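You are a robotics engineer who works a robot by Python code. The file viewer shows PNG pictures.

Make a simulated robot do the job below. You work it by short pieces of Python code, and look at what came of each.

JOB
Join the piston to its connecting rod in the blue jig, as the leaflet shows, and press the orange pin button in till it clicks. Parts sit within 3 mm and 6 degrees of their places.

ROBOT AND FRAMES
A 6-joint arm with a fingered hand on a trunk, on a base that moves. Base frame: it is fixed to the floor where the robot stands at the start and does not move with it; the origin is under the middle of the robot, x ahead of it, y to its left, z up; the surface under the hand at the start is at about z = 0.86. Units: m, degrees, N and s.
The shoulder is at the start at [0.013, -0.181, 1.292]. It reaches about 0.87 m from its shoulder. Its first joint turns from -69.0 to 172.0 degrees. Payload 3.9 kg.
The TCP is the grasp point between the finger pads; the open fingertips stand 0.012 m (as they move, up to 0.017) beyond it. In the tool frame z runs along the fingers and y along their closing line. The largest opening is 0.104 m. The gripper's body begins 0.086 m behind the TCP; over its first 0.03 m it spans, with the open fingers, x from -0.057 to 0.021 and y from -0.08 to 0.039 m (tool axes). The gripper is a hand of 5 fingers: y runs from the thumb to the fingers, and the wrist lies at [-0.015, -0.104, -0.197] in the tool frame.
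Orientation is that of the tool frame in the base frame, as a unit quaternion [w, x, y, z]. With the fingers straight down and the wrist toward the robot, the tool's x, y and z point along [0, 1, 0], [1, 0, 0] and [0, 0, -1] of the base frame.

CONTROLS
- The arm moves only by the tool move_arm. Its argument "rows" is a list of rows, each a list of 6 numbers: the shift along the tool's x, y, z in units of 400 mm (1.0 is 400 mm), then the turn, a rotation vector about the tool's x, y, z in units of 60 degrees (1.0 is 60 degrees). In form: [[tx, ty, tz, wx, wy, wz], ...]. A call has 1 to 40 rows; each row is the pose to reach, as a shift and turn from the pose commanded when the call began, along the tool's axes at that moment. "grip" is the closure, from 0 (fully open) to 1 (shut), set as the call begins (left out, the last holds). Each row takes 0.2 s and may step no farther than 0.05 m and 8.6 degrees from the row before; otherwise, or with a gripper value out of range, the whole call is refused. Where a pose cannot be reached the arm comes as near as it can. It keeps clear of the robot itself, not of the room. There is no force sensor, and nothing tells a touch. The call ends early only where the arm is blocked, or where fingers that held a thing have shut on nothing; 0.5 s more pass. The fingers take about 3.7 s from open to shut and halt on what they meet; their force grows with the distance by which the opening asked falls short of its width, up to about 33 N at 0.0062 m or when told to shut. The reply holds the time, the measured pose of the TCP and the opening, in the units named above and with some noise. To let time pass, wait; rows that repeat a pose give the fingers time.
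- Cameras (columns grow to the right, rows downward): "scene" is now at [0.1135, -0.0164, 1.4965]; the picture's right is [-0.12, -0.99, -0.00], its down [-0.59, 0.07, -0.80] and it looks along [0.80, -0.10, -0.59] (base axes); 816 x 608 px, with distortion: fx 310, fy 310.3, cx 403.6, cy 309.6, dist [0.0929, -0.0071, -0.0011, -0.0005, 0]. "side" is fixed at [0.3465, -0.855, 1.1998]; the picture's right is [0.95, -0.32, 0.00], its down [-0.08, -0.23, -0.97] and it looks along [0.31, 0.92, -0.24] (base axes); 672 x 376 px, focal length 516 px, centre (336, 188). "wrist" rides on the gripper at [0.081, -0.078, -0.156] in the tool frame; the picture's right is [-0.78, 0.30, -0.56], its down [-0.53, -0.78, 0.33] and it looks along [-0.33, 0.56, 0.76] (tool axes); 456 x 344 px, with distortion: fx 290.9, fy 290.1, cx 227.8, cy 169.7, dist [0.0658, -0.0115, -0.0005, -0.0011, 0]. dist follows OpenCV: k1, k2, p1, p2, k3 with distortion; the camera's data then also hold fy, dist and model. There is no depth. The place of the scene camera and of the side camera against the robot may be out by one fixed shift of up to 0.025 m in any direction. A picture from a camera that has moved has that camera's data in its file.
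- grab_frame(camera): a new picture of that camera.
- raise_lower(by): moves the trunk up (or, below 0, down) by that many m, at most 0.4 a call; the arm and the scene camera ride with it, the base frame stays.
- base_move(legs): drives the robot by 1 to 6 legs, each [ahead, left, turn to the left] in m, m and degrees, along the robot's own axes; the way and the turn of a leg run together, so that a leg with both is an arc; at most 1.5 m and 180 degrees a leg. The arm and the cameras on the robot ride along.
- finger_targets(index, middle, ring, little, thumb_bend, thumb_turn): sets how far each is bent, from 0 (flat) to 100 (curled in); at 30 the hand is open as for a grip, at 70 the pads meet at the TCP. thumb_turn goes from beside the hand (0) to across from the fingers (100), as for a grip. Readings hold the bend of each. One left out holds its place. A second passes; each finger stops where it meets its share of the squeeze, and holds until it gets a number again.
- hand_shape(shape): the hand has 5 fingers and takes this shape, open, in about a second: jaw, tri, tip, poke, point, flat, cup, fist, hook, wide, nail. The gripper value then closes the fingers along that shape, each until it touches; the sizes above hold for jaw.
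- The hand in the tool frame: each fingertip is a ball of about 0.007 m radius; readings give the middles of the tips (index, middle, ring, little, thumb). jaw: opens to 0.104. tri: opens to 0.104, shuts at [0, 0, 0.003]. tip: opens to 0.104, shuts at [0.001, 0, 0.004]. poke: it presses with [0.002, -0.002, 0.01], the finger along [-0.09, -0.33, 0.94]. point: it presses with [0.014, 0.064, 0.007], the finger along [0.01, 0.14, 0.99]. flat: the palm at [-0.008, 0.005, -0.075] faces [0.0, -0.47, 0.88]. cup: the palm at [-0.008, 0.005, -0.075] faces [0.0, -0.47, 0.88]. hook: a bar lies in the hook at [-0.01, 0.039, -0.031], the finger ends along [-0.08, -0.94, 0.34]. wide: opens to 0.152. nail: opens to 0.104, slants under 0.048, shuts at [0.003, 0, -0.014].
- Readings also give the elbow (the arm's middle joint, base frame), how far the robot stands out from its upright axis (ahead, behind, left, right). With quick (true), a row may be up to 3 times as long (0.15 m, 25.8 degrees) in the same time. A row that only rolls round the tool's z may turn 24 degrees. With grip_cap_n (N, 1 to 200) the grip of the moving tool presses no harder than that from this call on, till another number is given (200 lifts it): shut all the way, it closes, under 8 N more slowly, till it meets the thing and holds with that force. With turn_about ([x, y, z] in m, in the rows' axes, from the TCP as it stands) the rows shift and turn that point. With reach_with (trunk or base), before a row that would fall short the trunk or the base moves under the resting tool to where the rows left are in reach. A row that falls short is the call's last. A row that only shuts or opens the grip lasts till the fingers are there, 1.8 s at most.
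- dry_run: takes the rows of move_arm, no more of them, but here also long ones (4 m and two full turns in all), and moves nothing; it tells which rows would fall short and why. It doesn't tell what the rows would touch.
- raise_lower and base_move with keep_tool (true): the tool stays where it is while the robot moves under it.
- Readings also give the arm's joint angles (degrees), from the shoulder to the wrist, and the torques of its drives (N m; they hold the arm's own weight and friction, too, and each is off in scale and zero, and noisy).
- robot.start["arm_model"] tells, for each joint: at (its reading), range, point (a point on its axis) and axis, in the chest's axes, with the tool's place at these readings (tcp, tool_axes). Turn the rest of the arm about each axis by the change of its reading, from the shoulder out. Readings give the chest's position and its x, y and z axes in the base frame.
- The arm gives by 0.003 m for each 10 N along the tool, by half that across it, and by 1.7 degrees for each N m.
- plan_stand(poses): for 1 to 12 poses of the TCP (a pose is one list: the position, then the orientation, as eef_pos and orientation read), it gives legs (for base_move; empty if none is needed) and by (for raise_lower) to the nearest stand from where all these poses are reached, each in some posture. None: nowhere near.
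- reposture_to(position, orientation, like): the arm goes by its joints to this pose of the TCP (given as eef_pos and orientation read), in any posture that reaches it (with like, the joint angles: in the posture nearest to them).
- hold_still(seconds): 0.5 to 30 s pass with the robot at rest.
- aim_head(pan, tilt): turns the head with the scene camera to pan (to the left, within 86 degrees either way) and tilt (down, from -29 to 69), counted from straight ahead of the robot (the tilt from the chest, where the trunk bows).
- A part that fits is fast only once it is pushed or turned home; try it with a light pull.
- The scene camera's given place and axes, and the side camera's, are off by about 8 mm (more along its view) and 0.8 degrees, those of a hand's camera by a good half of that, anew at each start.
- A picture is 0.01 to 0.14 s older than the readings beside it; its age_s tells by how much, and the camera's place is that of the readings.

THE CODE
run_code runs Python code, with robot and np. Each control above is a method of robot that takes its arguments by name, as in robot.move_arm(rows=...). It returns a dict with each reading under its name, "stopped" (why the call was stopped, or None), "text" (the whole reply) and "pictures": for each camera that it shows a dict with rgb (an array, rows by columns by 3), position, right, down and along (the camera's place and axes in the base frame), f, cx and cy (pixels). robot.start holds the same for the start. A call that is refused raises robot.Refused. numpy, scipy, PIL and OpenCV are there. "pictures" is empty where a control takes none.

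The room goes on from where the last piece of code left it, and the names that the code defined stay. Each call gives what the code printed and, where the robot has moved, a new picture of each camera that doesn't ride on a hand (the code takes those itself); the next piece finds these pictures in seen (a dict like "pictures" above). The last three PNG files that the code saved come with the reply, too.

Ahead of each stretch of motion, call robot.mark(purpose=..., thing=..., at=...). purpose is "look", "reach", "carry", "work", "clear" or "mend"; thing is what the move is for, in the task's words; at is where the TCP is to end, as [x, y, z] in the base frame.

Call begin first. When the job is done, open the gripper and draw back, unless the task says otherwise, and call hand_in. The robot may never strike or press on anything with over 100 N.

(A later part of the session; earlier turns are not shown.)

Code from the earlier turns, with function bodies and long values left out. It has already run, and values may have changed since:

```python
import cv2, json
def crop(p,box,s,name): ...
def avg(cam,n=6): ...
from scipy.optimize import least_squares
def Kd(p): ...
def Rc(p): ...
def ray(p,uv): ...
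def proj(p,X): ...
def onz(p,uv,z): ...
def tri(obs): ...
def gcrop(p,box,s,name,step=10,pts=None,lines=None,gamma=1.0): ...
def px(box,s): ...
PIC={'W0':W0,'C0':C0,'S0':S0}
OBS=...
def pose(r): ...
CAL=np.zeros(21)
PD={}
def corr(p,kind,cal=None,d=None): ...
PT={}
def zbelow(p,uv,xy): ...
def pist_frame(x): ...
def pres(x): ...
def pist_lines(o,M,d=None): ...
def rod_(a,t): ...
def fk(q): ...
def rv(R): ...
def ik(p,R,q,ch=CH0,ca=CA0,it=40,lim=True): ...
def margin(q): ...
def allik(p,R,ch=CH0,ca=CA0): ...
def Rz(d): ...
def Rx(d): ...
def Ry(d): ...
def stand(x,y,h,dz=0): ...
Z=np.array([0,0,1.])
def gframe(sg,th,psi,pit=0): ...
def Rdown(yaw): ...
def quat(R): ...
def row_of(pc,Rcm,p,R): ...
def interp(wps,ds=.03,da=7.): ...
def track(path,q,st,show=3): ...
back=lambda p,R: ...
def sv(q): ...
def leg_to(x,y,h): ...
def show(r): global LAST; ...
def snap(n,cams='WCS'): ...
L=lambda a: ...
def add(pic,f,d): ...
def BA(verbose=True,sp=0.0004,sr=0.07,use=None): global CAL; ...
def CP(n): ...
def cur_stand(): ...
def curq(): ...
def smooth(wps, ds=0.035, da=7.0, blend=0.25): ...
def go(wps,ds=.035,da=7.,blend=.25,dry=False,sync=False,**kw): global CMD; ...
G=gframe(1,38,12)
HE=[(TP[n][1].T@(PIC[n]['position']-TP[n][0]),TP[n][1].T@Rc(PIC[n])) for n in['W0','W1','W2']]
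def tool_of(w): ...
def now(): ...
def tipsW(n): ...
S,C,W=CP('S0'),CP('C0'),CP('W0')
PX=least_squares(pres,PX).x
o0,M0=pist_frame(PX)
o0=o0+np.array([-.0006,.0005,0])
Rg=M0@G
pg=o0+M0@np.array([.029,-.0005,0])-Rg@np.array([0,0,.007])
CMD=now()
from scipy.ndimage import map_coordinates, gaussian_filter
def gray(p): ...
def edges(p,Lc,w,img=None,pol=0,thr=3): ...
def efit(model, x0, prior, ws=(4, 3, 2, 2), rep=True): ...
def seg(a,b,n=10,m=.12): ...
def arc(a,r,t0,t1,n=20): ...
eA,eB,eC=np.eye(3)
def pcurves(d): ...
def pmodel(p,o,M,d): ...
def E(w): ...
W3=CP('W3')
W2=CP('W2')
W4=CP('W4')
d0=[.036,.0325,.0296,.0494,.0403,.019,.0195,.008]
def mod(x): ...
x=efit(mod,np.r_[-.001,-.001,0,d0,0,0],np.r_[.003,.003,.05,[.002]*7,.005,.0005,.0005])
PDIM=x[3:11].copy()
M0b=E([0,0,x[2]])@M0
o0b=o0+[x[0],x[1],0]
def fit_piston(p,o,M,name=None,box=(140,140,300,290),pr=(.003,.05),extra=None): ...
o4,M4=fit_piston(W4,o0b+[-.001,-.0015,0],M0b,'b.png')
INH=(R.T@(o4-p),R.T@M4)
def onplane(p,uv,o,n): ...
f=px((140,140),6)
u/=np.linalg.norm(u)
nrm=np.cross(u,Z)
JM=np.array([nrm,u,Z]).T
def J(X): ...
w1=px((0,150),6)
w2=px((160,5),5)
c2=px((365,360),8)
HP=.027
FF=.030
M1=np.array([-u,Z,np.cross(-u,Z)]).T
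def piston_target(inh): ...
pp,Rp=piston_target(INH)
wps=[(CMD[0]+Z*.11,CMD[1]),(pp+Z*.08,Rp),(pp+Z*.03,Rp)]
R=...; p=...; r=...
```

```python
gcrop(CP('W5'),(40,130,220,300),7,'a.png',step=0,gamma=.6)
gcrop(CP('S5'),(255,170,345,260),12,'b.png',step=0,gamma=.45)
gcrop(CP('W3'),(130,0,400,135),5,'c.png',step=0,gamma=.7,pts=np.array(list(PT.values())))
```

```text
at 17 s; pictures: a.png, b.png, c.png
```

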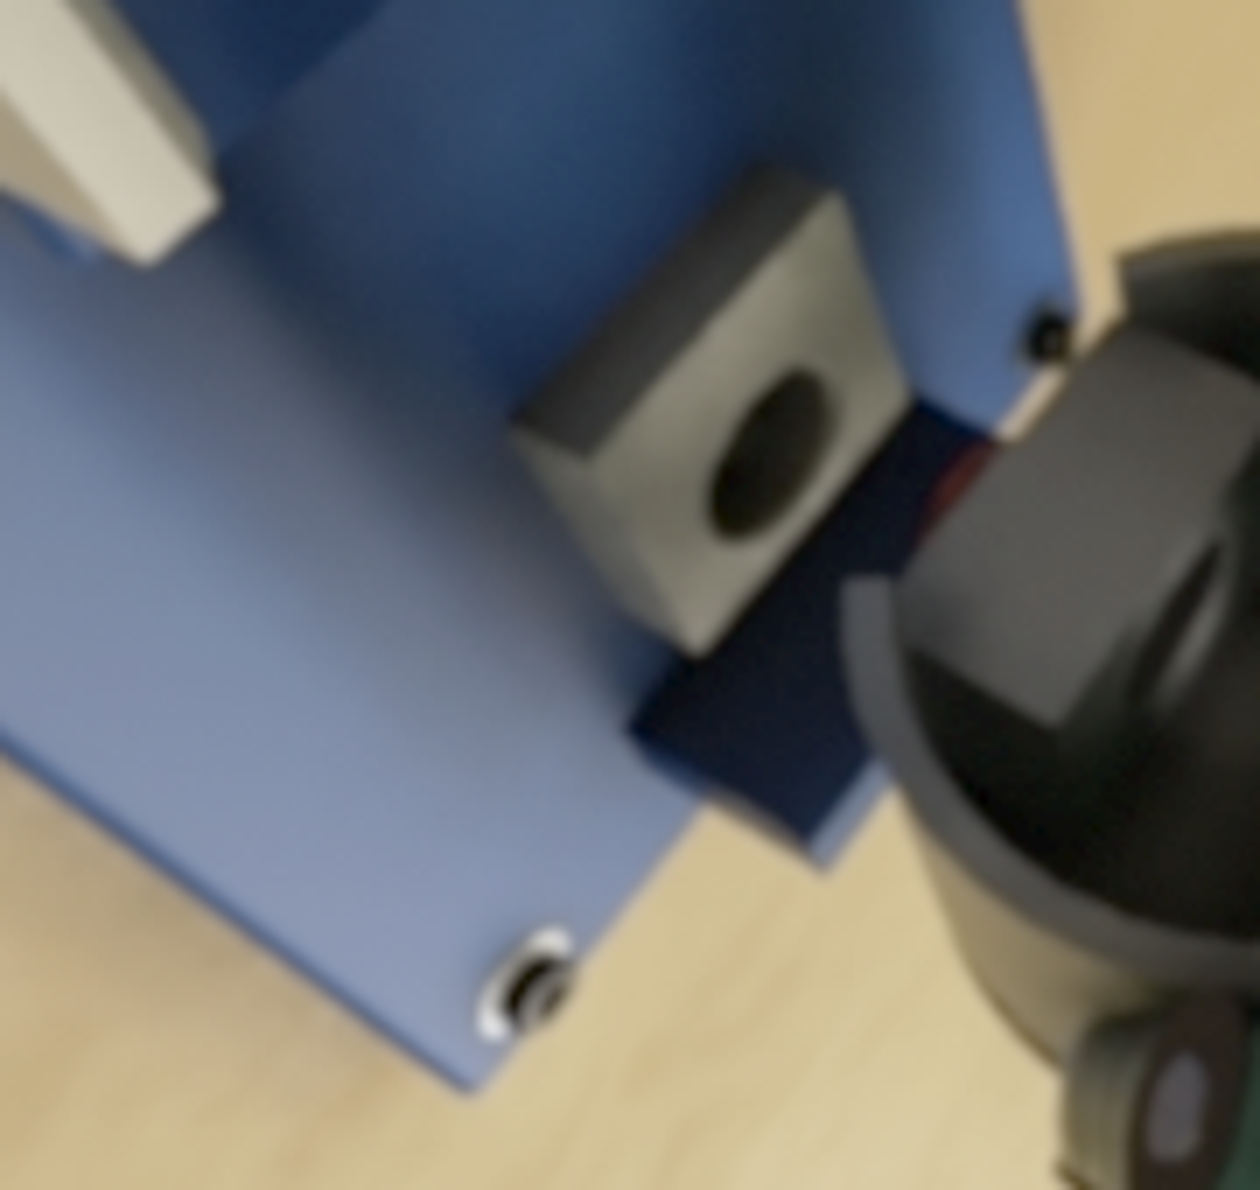

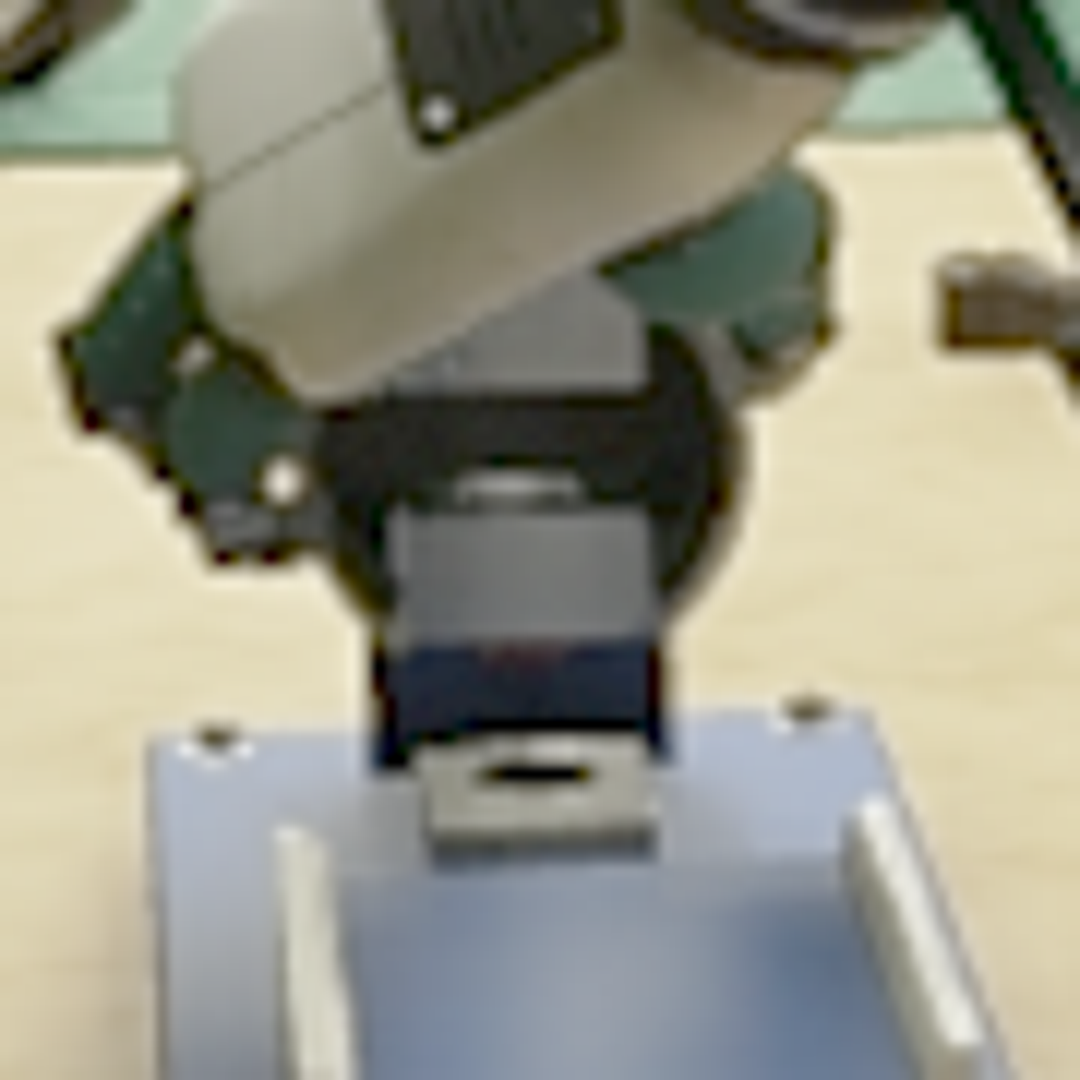

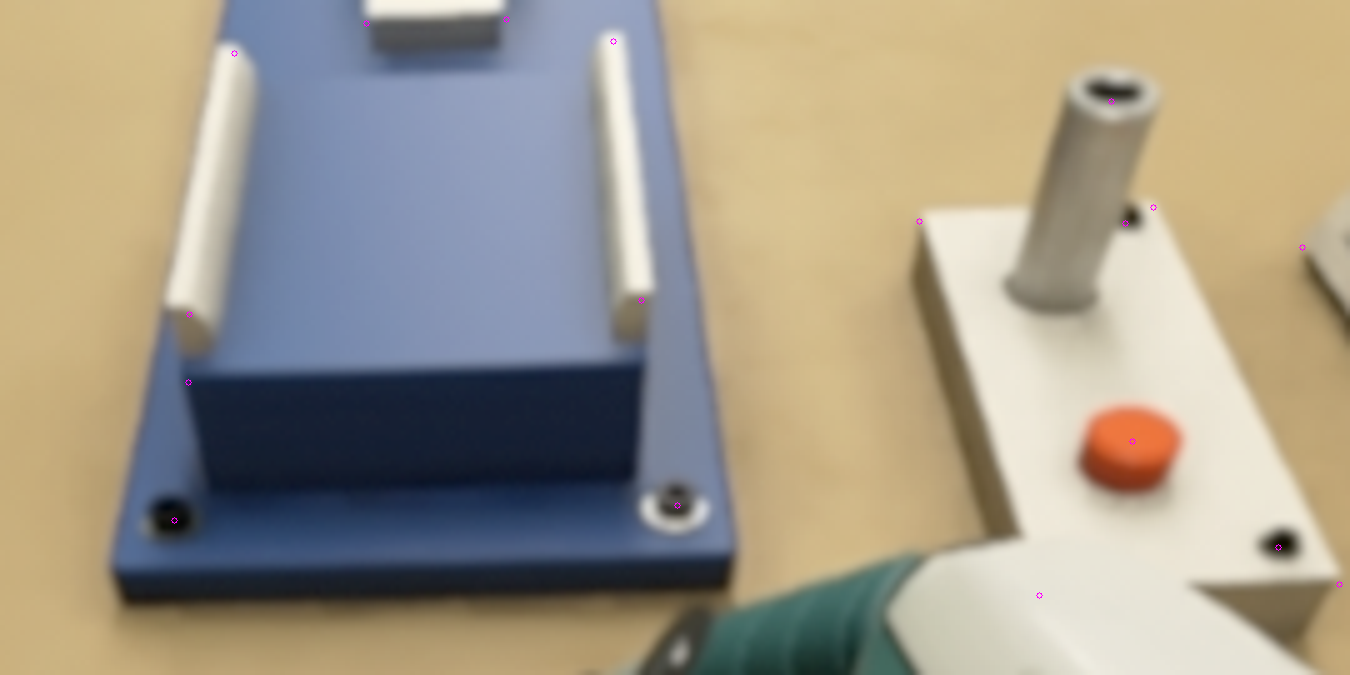

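```python
add('W5',px((40,130),7),dict(pNR=(838,186),pFR=(586,461),pFL=(699,659),pNL=(914,394),hole=(771,453),jNL=(1046,337),jFL=(531,989),rFL=(184,238),stF=(808,842),plFL=(476,1094)))
add('W3',px((130,0),5),dict(pNR=(364,17),pFR=(505,12),rNL=(229,43),rFL=(612,32),rNR=(181,306),rFR=(637,291),sNR=(186,377),jNR=(171,517),jFR=(676,502),pin=(1114,93),btn=(1133,436),tNL=(918,211),tFL=(1156,201),tB=(1280,544),tFR=(1341,578),sFR=(645,361)))
add('W2',w2,dict(stF=(389,63),stN=(227,70),sFR=(493,594),plFL=(495,102)))
add('W1',w1,dict(stF=(466,157),stN=(170,218),plFL=(572,58)))
add('C2',c2,dict(stF=(301,141),stN=(195,236),plFL=(290,86),sFR=(990,481)))
BA(sp=.0006,sr=.1)
u=(PT['jNL']+PT['jFL']-PT['jNR']-PT['jFR']);u[2]=0;u/=np.linalg.norm(u); nrm=np.cross(u,Z); JM=np.array([nrm,u,Z]).T
print(np.degrees(np.arctan2(u[1],u[0])))
for k in['stF','stN','pFL','pFR','pNR','pNL','rFL','rFR','rNL','rNR','sNR','sFR','jNL','jFL','jNR','jFR','plFL']:print(k,J(PT[k]).round(1))
```

```text
W0 rms 0.18 d [-0.5  0.3 -0.2] [ 0.05 -0.02  0.11] []
   known W0 [0.3 0.5]
   known W0 [0.2 0.5]
   known W0 [-0.2  1.7]
C0 rms 0.21 d [ 2.7 -0.6  0.2] [-0.05  0.01 -0.03] []
S0 rms 0.23 d [ 0.  -0.  -0.1] [-0.    0.   -0.01] []
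   known S0 [-0.6  0.2]
   known S0 [ 0.3 -0.5]
   known S0 [0.6 0.7]
   known S0 [ 0.5 -0.4]
   known S0 [-0.   1.3]
W1 rms 0.31 d [ 0.4 -0.6  0. ] [-0.08 -0.04 -0.04] []
C1 rms 0.2 d [-0.9  0.4 -0.3] [0.06 0.05 0.01] []
W2 rms 0.33 d [-0.4 -0.1  0.5] [ 0.01  0.01 -0.02] []
C2 rms 0.31 d [-2.4  1.   0.4] [-0.02 -0.02  0.  ] [('stF', array([-0.8, -0.9])), ('sFR', array([ 0.2, -1.2]))]
   known C2 [-1.   0.7]
W3 rms 0.22 d [ 0.2  0.1 -0.9] [-0.01  0.   -0.01] []
W5 rms 0.3 d [-0.6 -0.4 -0.2] [-0.   -0.01 -0.02] []
cal mm/deg [array([-1.9,  2.7,  3. ]), array([ 0.29,  0.15, -0.39]), array([ -3.9,  -7.9, -12.2]), array([-0.41,  0.42,  0.04]), array([2.5, 5.6, 1. ]), array([-0.07,  0.34,  0.26]), array([ 6.8, -2.2, 16.8])]
tA [ 0.7242 -0.0904  0.8771] [0.7 0.7 0.9]
tB [ 0.7044 -0.1965  0.877 ] [0.6 0.6 0.8]
pin [ 0.6986 -0.1098  0.9171] [0.6 0.6 0.7]
btn [ 0.6874 -0.1686  0.8833] [0.6 0.6 0.8]
tNL [ 0.6821 -0.0743  0.8757] [0.6 0.7 0.8]
tFL [ 0.7344 -0.084   0.8758] [0.7 0.7 0.8]
tFR [ 0.7112 -0.2063  0.8757] [0.6 0.6 0.8]
tNR [ 0.6594 -0.1966  0.8756] [0.6 0.6 0.8]
jFR [ 0.6025 -0.1557  0.8742] [0.5 0.6 0.7]
jNR [ 0.5041 -0.1373  0.8742] [0.5 0.6 0.7]
jNL [0.5529 0.1187 0.8742] [0.7 0.9 0.7]
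jFL [0.6512 0.1008 0.874 ] [0.7 0.9 0.7]
pFL [0.6137 0.0731 0.8822] [0.6 0.9 0.7]
pFR [0.606  0.0346 0.8819] [0.6 0.8 0.7]
pNR [0.5696 0.0416 0.8818] [0.6 0.8 0.7]
pNL [0.5767 0.0799 0.8823] [0.6 0.8 0.7]
hole [0.5928 0.0624 0.8814] [0.6 0.8 0.7]
rFL [ 0.6145 -0.048   0.9119] [0.5 0.6 0.6]
rFR [ 0.5963 -0.1421  0.912 ] [0.4 0.5 0.6]
rNR [ 0.5152 -0.1267  0.9118] [0.4 0.6 0.6]
rNL [ 0.5327 -0.0322  0.912 ] [0.5 0.7 0.6]
sNR [ 0.5128 -0.1302  0.8999] [0.5 0.8 0.8]
rodS [0.7743 0.3637 0.8778] [1.8 2.2 1.6]
rodB [0.8717 0.2758 0.8792] [1.8 1.8 1.5]
stF [0.6238 0.0885 0.8977] [0.6 1.  0.8]
plFL [0.6642 0.1097 0.8708] [0.7 1.1 0.9]
sFR [ 0.5974 -0.1443  0.8988] [0.5 0.9 0.9]
stN [0.5726 0.098  0.8981] [0.7 1.  0.9]
79.22957827330274
stF [25.6 31.5 16.3]
stN [-26.5  31.2  16.7]
pFL [18.6 14.4  0.7]
pFR [ 18.2 -24.9   0.4]
pNR [-18.9 -24.8   0.3]
pNL [-19.   14.1   0.8]
rFL [  42.  -104.4   30.4]
rFR [  41.7 -200.2   30.5]
rNL [ -41.4 -104.1   30.6]
rNR [ -40.8 -200.3   30.3]
sNR [ -42.6 -204.2   18.5]
sFR [  43.2 -202.3   17.4]
jNL [-49.7  47.9  -7.2]
jFL [50.2 48.6 -7.4]
jNR [ -49.8 -212.8   -7.2]
jFR [  50.3 -212.4   -7.2]
plFL [ 61.3  59.8 -10.6]
at 17 s; pictures: none, as the robot has not moved
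```

```python
def gray(p): return (255*(p['rgb'].astype(float)/255)**.8)@[.2,.3,.5]
def pcurves(d):
    R,Ri,F,H,Hb,hb,Gp,Hf=d; out=[]
    P,D=arc(H,R,-50,-32,8); out.append((P,D))
    for t0,t1 in[(-45,10),(150,215)]:
        P,D=arc(H,Ri,t0,t1); out.append((P,D))
    out+=[(seg([Hb,-Gp/2,hb],[Hb,-Gp/2,.006],5),-eB),(seg([Hb,Gp/2,hb],[Hb,Gp/2,-hb]),eB)]
    for sb in(1,-1):
        for sc in(1,-1): out.append((seg([Hb,sb*Gp/2,sc*hb],[Hb,sb*(F-.009),sc*hb],5,.2),-sc*eC))
    return out
def side_extra(Sx):
    def f(o,M):
        R,Ri,F,H,Hb,hb,Gp,Hf=PDIM
        cs=[(seg([Hb,-Gp/2,hb],[Hb,-Gp/2,.01],3),-eB),(seg([Hb,-Gp/2,-hb],[Hb,-Gp/2,-.01],3),-eB),(seg([Hb,Gp/2,.01],[Hb,Gp/2,-hb],6),eB),(seg([Hb,-Gp/2,-hb],[Hb,-.022,-hb],4),eC),(seg([Hb,-Gp/2,hb],[Hb,-.022,hb],4),-eC),(seg([Hb,Gp/2,-hb],[Hb,.02,-hb],4),eC),(seg([Hb,-.030,hb],[Hb,-.030,-hb],8),eB)]
        return [(Sx,o+P@M.T,B@M.T,None) for P,B in cs]
    return f
W5=CP('W5');S5=CP('S5')
rel=lambda p,o,M:(Rc(p).T@(o-p['position']),Rc(p).T@M)
unrel=lambda p,o,M:(Rc(p)@o+p['position'],Rc(p)@M)
o5,M5=unrel(W5,*rel(W4,o4,M4))
HP=.0293
def rep(o,M): print('bore bottom vs hole (n,u,z) mm',J(o+M@[HP,-FF,0]).round(1),'rot (n,u,z) deg',(np.degrees(rv(M@M1.T))@JM).round(2))
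M1=np.array([-u,Z,np.cross(-u,Z)]).T
rep(o5,M5)
oa,Ma=fit_piston(W5,o5,M5); rep(oa,Ma)
ob,Mb=fit_piston(W5,o5,M5,'a.png',extra=side_extra(S5)); rep(ob,Mb)
DD=[.030,.0199,.0504,.0416,.0195,.0204,HP]
gcrop(S5,(270,180,330,250),14,'b.png',step=0,gamma=.45,lines=[m[1] for m in side_extra(S5)(ob,Mb)],pts=np.array([PT[k] for k in['pFL','pFR','pNR','pNL','hole']]))
t=np.linspace(0,2*np.pi,40)
def circ(c,r,t=t): return c+r*np.c_[np.cos(t),np.sin(t),0*t]
def rad(t=t): return np.c_[np.cos(t),np.sin(t),0*t]
def holemod(x): return [(CP(n),circ(x[:3],x[3]),rad(),None) for n in['W5','W1','W2']]
x=efit(holemod,np.r_[PT['hole'],.0107],[.002]*4,ws=(2,2)); print(x,J(x[:3]))
gcrop(CP('C5'),(375,345,435,405),14,'c.png',step=0,gamma=.7,lines=pist_lines(ob,Mb,DD)[:1],pts=np.array([PT['jNL'],PT['stN']]))
```

```text
bore bottom vs hole (n,u,z) mm [-2.7 -5.9 30.5] rot (n,u,z) deg [ 0.21 -0.11 -0.03]
edge res [(8, -0.44), (17, 0.24), (20, 0.02), (5, -0.01), (10, -0.05), (5, -0.38), (5, 0.23), (5, 0.04), (5, 0.01)]
sd [0.0002 0.0008 0.0002 0.0103 0.0043 0.011 ]
shift mm [0.22 0.4  0.07] deg [-2.23  0.82 -0.16]
bore bottom vs hole (n,u,z) mm [-2.7 -6.7 30.1] rot (n,u,z) deg [-2.13  0.27 -0.19]
edge res [(8, -0.53), (17, 0.2), (20, 0.03), (5, 0.08), (10, 0.04), (5, -0.25), (5, 0.31), (5, 0.03), (5, 0.04), (3, -0.22), (3, 0.35), (6, -0.45), (4, 0.3), (4, -0.4), (4, -0.13), (8, -0.56)]
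sd [0.0001 0.0005 0.0002 0.0097 0.0042 0.0076]
shift mm [0.31 0.08 0.08] deg [-2.44  0.89 -0.5 ]
bore bottom vs hole (n,u,z) mm [-2.5 -7.1 30.1] rot (n,u,z) deg [-2.36  0.31 -0.53]
edge res [(40, -0.12), (40, -0.14), (40, 0.92)]
sd [0.0001 0.0002 0.0001 0.0001]
[0.5927 0.0625 0.8818 0.0099] [-0.0471  0.0907  0.3362]
at 17 s; pictures: a.png, b.png, c.png
```

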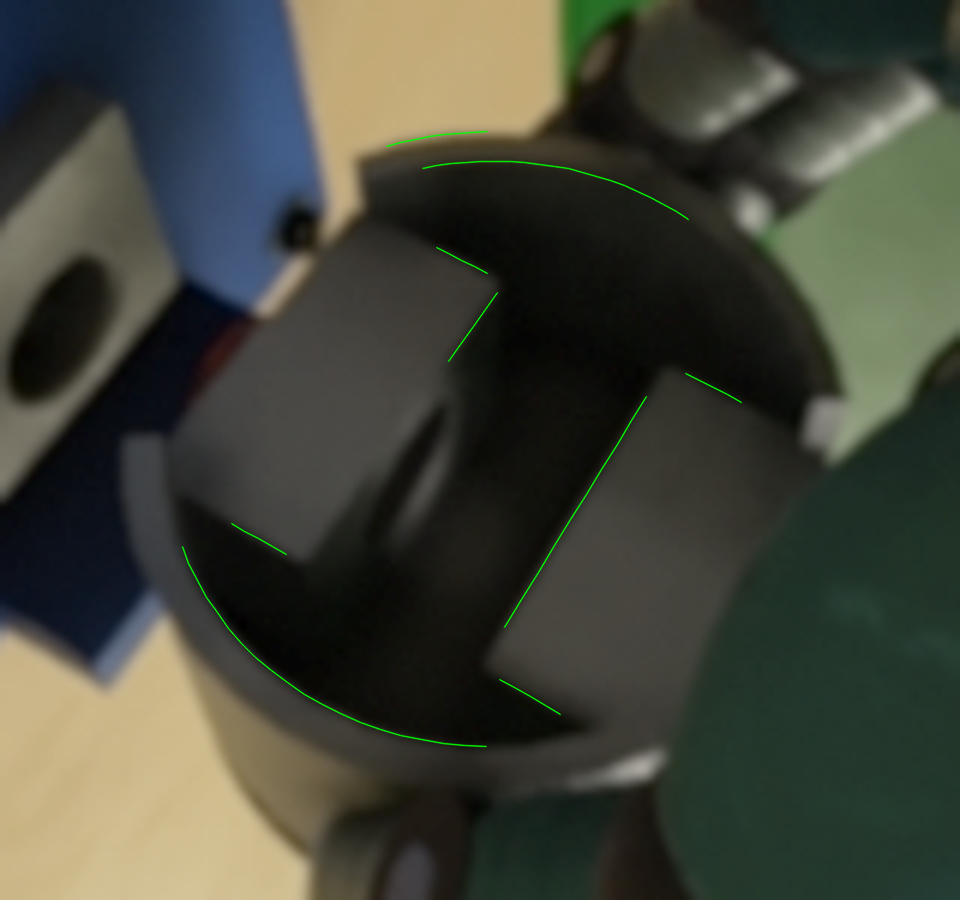

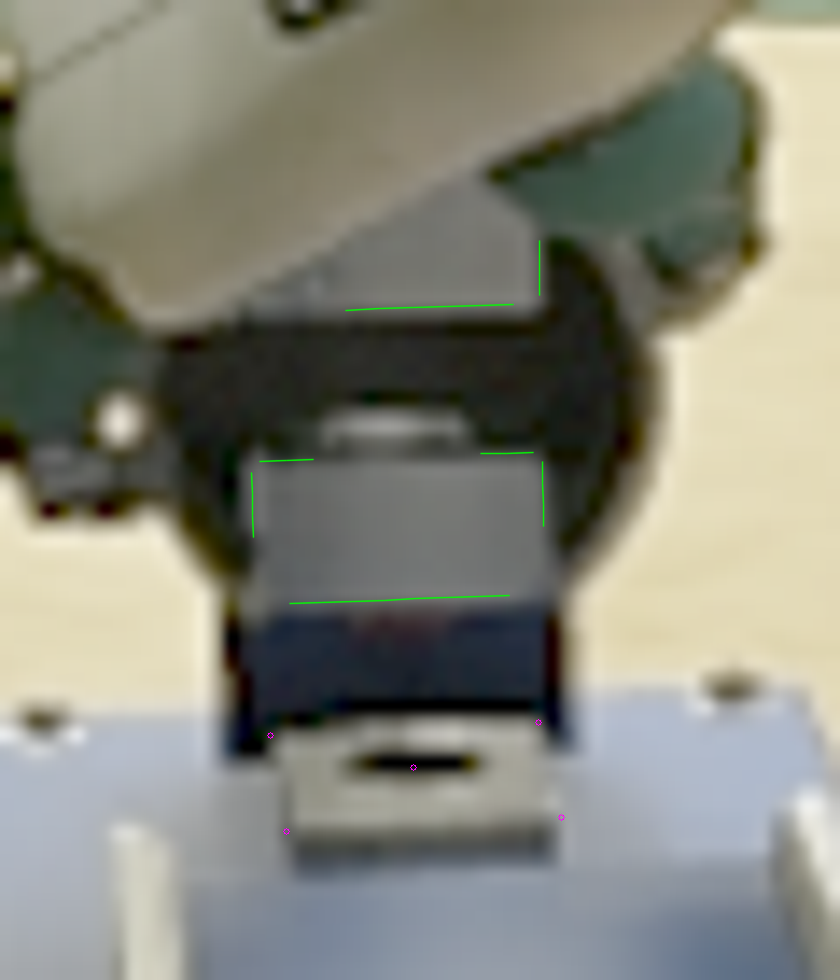

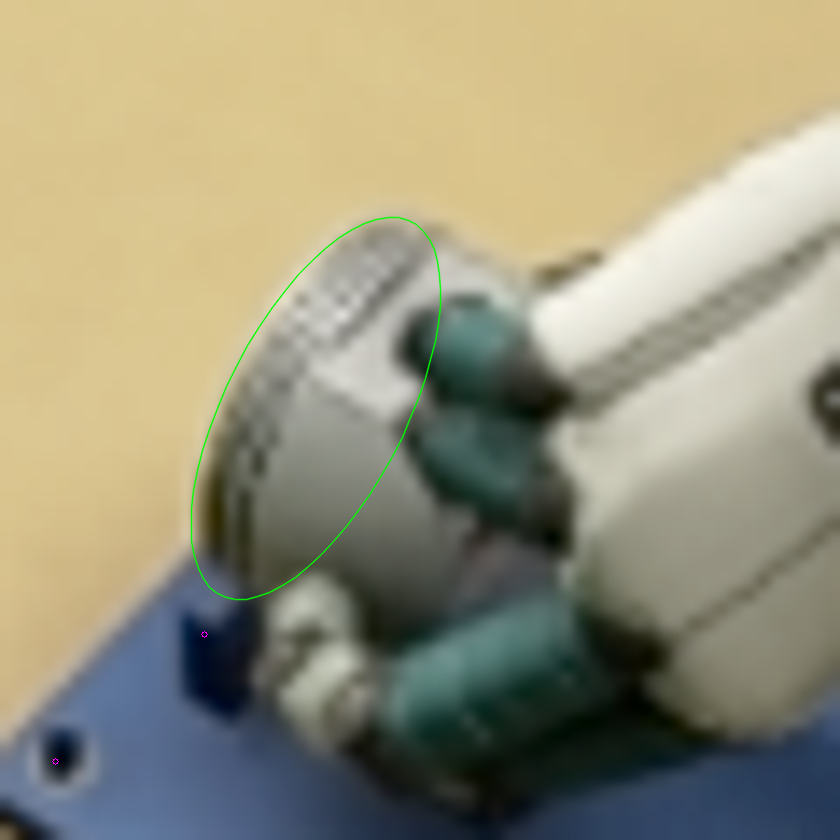

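```python
def moved(dp,drot=(0,0,0),about=None,base=None):
    # shift (n,u,z in mm) and turn (deg about n,u,z) of the commanded pose
    p,R=CMD if base is None else base; Q=E(JM@np.radians(drot)); c=p if about is None else about
    return c+Q@(p-c)+JM@np.array(dp)*1e-3,Q@R
c=ob+Mb@[HP,-FF,0]
w1_=moved((2.6,6.3,-8),(2.1,-.25,.3),c); w2_=moved((2.6,6.3,-20.5),(2.1,-.25,.3),c)
go([w1_,w2_],ds=.008)
snap(6); p,R=now(); print((p-CMD[0])*1e3)
W6=CP('W6');S6=CP('S6')
o6,M6=unrel(W6,*rel(W5,ob,Mb)); rep(o6,M6)
o6,M6=fit_piston(W6,o6,M6,extra=side_extra(S6)); rep(o6,M6)
P_=np.array([PT[k] for k in['pFL','pFR','pNR','pNL','hole','jFL','stF']])
gcrop(W6,(90,120,290,300),6,'a.png',step=0,gamma=.5,pts=P_,lines=[circ(PT['hole'],.01)])
gcrop(S6,(270,185,330,255),14,'b.png',step=0,gamma=.45)
```

```text
{'stopped': None, 'time_s': 17.9, 'eef_pos': [0.5905, 0.0547, 0.9255], 'orientation': [0.412, -0.602, 0.649, 0.213], 'finger_gap': 0.0566, 'bend': [45.0, 46.0, 100.0, 100.0, 52.0, 100.0], 'joint angles': [40.0, 4.2, 0.0, 68.9, 57.7, -96.8, -150.5], 'joint torques': [19.55, 0.48, -0.57, 7.6, 0.77, 0.51, 0.07], 'robot x, y, heading': [0.0262, -0.1908, 32.4], 'chest position': [0.0058, -0.2091, 1.2918]}
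err mm [-0.4 -3.4  0.9] deg [-0.3  -0.12  0.26]
[-1.1393 -3.5948  1.8861]
bore bottom vs hole (n,u,z) mm [-0.5 -1.7 10.4] rot (n,u,z) deg [-0.77  0.24  0.06]
edge res [(8, -0.75), (10, 0.49), (20, 0.01), (5, 0.07), (10, -0.07), (5, -0.22), (5, 0.33), (5, -0.02), (5, -0.16), (3, -0.71), (3, 0.46), (6, -0.74), (4, 0.09), (4, 0.26), (4, -0.21), (8, -0.92)]
sd [0.0001 0.0006 0.0002 0.0104 0.0042 0.0074]
shift mm [ 0.39 -1.59  0.32] deg [-0.17 -0.1  -1.16]
bore bottom vs hole (n,u,z) mm [ 0.4 -3.3 10.7] rot (n,u,z) deg [-0.91  0.12 -1.11]
at 18 s; pictures: scene, side, a.png, b.png
```

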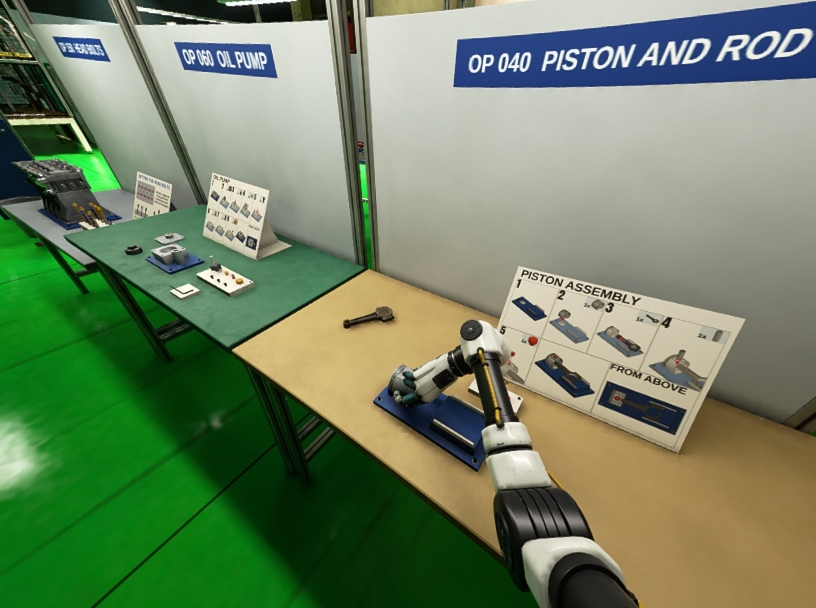

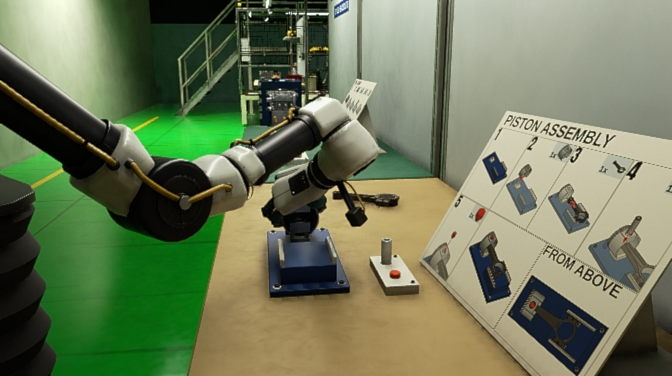

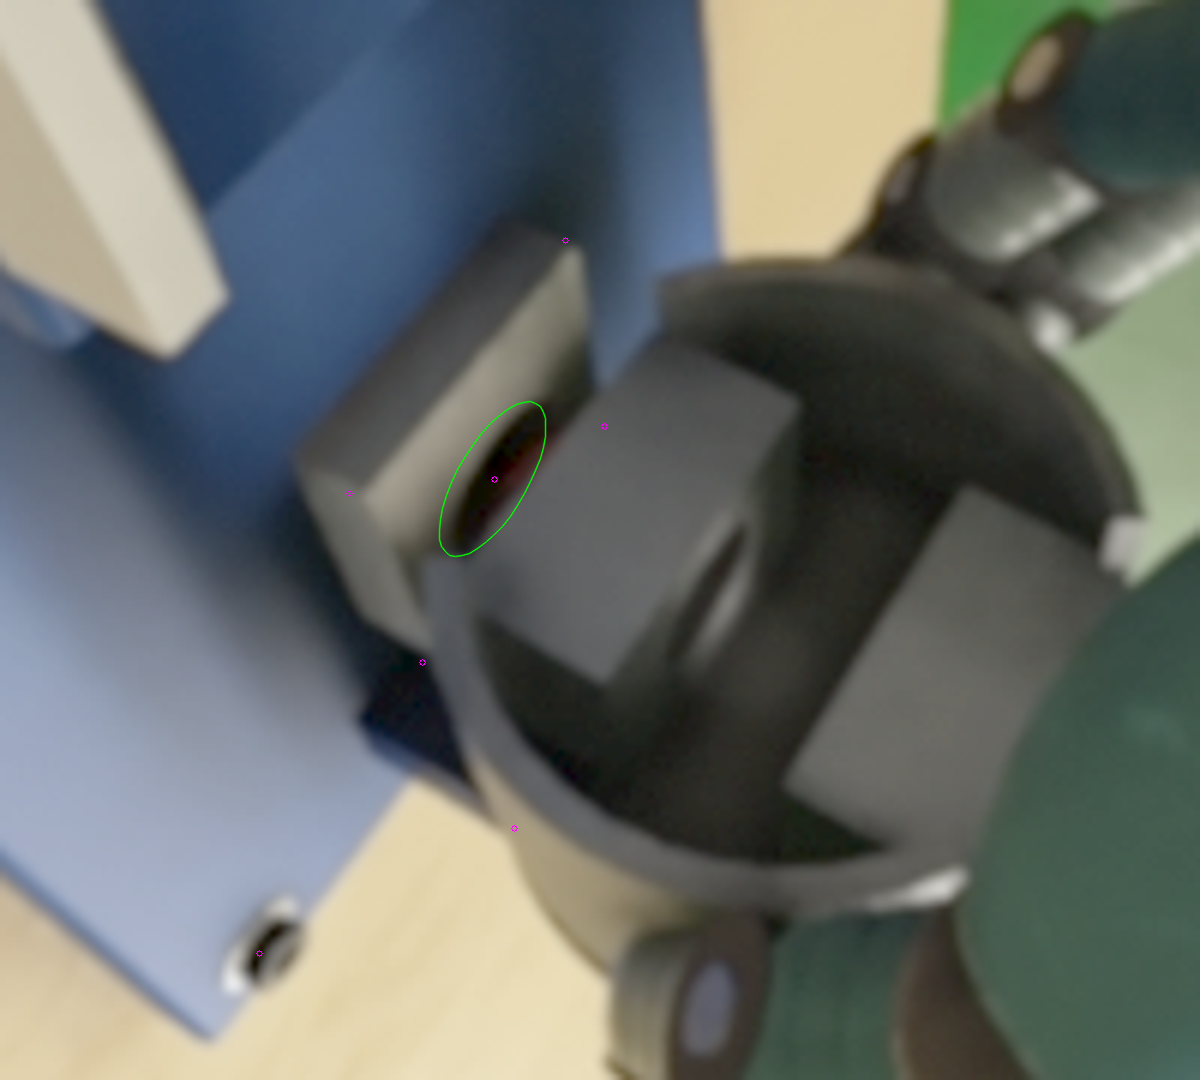

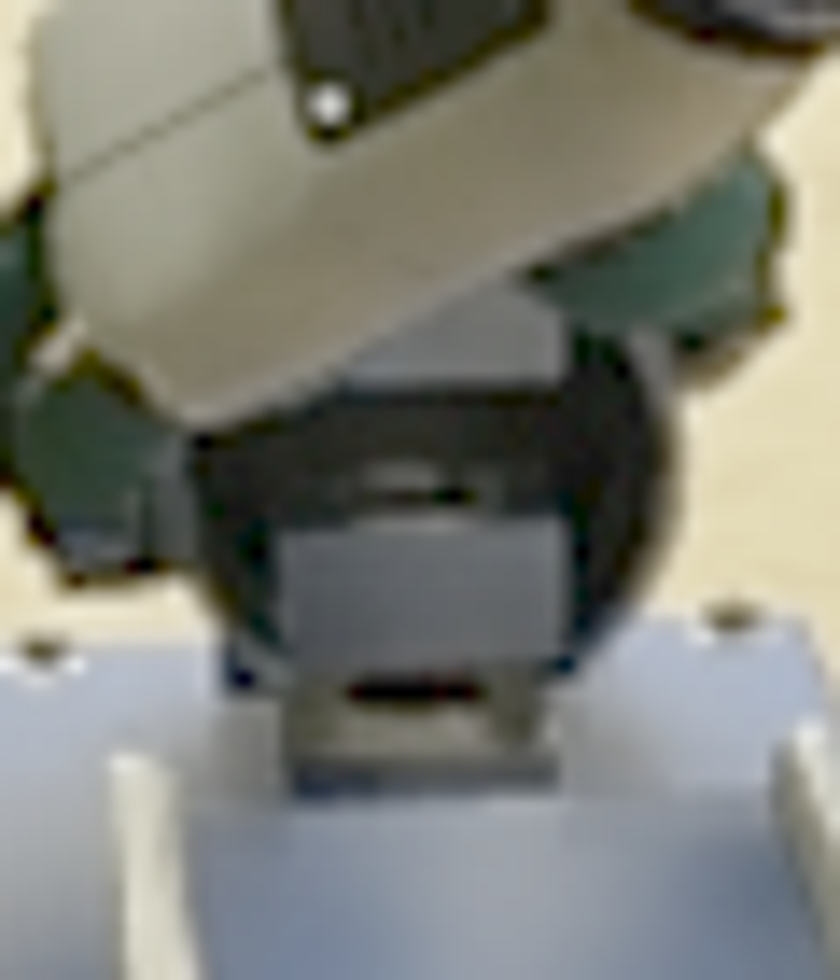

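```python
add('W6',px((90,120),6),dict(pNR=(578,243),pFR=(361,494),jFL=(268,951),rFL=(199,331),plFL=(213,1044)))
BA(False,sp=.0006,sr=.1); print(PD['W5']*1e3,PD['W6']*1e3,PD['W3']*1e3,CAL[:6]*1e3,PT['hole'])
W6=CP('W6');W5n=CP('W5')
o,M=unrel(W6,*rel(W5,oa,Ma)); rep(o,M)
o,M=fit_piston(W6,o,M,'a.png'); rep(o,M)
o,M=unrel(W6,*rel(W4,o4,M4)); rep(o,M)
# piston size / place from all table views with the new calibration
W3=CP('W3');W2=CP('W2');S=CP('S0')
f=px((140,140),6); f2=px((170,195),9); f1=px((525,445),14); fs=px((290,280),13); fc=px((515,385),9)
for nm,ob_ in {'bossLin+':[(W3,f(507,270)),(W2,f2(559,307)),(CP('C1'),f1(296,281)),(S,fs(477,266))],
 'bossUin+':[(W3,f(669,346)),(CP('C1'),f1(404,218)),(CP('C2'),fc(342,682)),(S,fs(652,298))],
 'skirtL+':[(W3,f(351,154)),(W2,f2(371,165)),(CP('C1'),f1(196,295)),(S,fs(292,146))],
 'skirtL-':[(W3,f(127,432)),(W2,f2(114,540)),(CP('C1'),f1(428,576)),(S,fs(128,322))]}.items():
    X,r_=tri([(a,np.array(b)) for a,b in ob_]); print(nm,X,r_,'dist from W3',np.linalg.norm(X-W3['position']))
W3o=corr(PIC['W3'],'wrist')
print(HE[-1][0],np.mean([h[0] for h in HE],0))
```

```text
[-0.9545 -0.1112  0.0565  0.2296  0.1775 -0.3971] [ 0.2716 -0.3292 -0.466  -0.2789 -0.6261  0.2188] [ 0.231   0.132  -0.9068 -0.0164  0.1747 -0.1938] [-2.0479  2.603   2.7846  5.1403  2.5911 -7.292 ] [0.5925 0.0623 0.8818]
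bore bottom vs hole (n,u,z) mm [-0.  -1.6  9.5] rot (n,u,z) deg [-0.54  0.15  0.42]
edge res [(8, -0.53), (15, 0.29), (20, 0.05), (5, -0.16), (10, -0.05), (5, -0.46), (5, 0.15), (5, 0.09), (5, -0.02)]
sd [0.0002 0.0008 0.0002 0.011  0.0043 0.0114]
shift mm [ 0.06 -0.37  0.05] deg [ 0.24  0.01 -0.2 ]
bore bottom vs hole (n,u,z) mm [ 0.1 -1.9  9.6] rot (n,u,z) deg [-0.3   0.2   0.23]
bore bottom vs hole (n,u,z) mm [-0.  -0.9  9.9] rot (n,u,z) deg [ 1.8  -0.23  0.58]
bossLin+ [ 0.5429 -0.2641  0.9031] [array([ 0.7, -0.9]), array([-0.3,  0.7]), array([ 0. , -0.2]), array([-0.4,  0.3])] dist from W3 0.19642439754559504
bossUin+ [ 0.5577 -0.2775  0.9034] [array([-0.2, -1.2]), array([0.3, 0.5]), array([-0.1, -0.3]), array([0.1, 0.3])] dist from W3 0.19081728694817043
skirtL+ [ 0.528  -0.2507  0.9124] [array([ 0.6, -1.5]), array([-0.5,  0.4]), array([0.2, 0.1]), array([0. , 0.4])] dist from W3 0.1963185793385602
skirtL- [ 0.5022 -0.2811  0.9125] [array([ 1.9, -1.6]), array([0.4, 0.2]), array([0.4, 0.9]), array([-0.4, -0.3])] dist from W3 0.18105967678194568
[ 0.0805 -0.0772 -0.1566] [ 0.0809 -0.0772 -0.1557]
at 18 s; pictures: a.png
```

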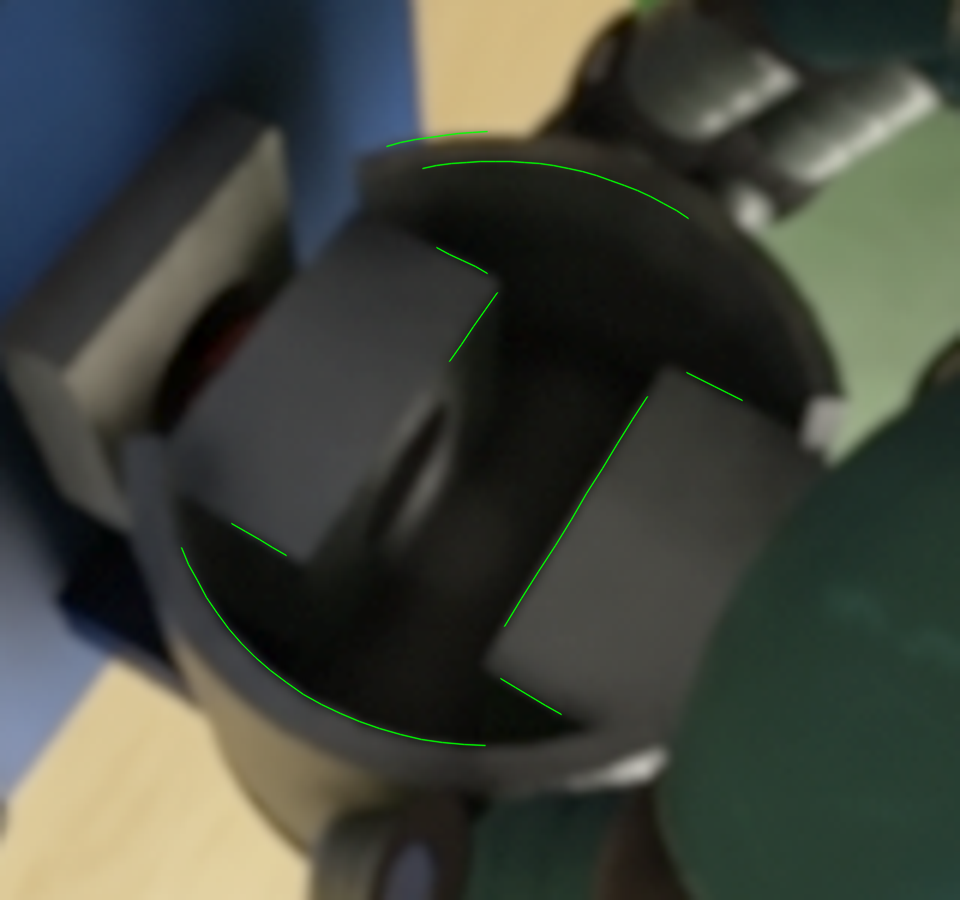

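```python
o6,M6=fit_piston(W6,*unrel(W6,*rel(W5,oa,Ma)))
print(M6.T@(onplane(W6,f(412,485),o6-M6[:,1]*PDIM[6]/2,M6[:,1])-o6))
HP=.0278
go([moved((0,.7,-3)),moved((0,.7,-10.3))],ds=.004)
snap(7); p,R=now(); print((p-CMD[0])*1e3)
PD['W7']=PD['W6']; W7=CP('W7');S7=CP('S7')
o7,M7=unrel(W7,*rel(W6,o6,M6)); rep(o7,M7)
o7,M7=fit_piston(W7,o7,M7); rep(o7,M7)
gcrop(W7,(90,120,290,300),6,'a.png',step=0,gamma=.5,pts=P_)
gcrop(S7,(270,185,330,255),14,'b.png',step=0,gamma=.45)
```

```text
edge res [(8, -0.53), (15, 0.29), (20, 0.05), (5, -0.16), (10, -0.05), (5, -0.46), (5, 0.15), (5, 0.09), (5, -0.02)]
sd [0.0002 0.0008 0.0002 0.011  0.0043 0.0114]
shift mm [ 0.06 -0.37  0.05] deg [ 0.24  0.01 -0.2 ]
[ 0.0266 -0.0102 -0.001 ]
{'stopped': None, 'time_s': 18.9, 'eef_pos': [0.5898, 0.0553, 0.9163], 'orientation': [0.412, -0.602, 0.649, 0.213], 'finger_gap': 0.0566, 'bend': [45.0, 46.0, 100.0, 100.0, 52.0, 100.0], 'joint angles': [39.9, 4.1, 0.0, 67.5, 57.4, -95.9, -151.8], 'joint torques': [18.09, 0.42, -1.2, 6.98, 0.7, 0.37, 0.07], 'robot x, y, heading': [0.0262, -0.1908, 32.4], 'chest position': [0.0057, -0.2092, 1.2918]}
err mm [-1.2 -3.5  2. ] deg [-0.3  -0.12  0.26]
[-0.8353 -4.0781  1.8582]
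bore bottom vs hole (n,u,z) mm [ 0.6 -0.  -0.7] rot (n,u,z) deg [-0.2   0.1   0.15]
edge res [(8, -0.25), (6, 0.72), (20, 0.07), (5, -0.06), (10, 0.02), (5, -0.22), (5, 0.23), (5, 0.06), (5, -0.14)]
sd [0.0002 0.0009 0.0002 0.0102 0.0044 0.0111]
shift mm [ 0.07  0.25 -0.04] deg [-0.13 -0.09 -0.07]
bore bottom vs hole (n,u,z) mm [ 0.6  0.2 -0.8] rot (n,u,z) deg [-0.31 -0.01  0.08]
at 19 s; pictures: scene, side, a.png, b.png
```

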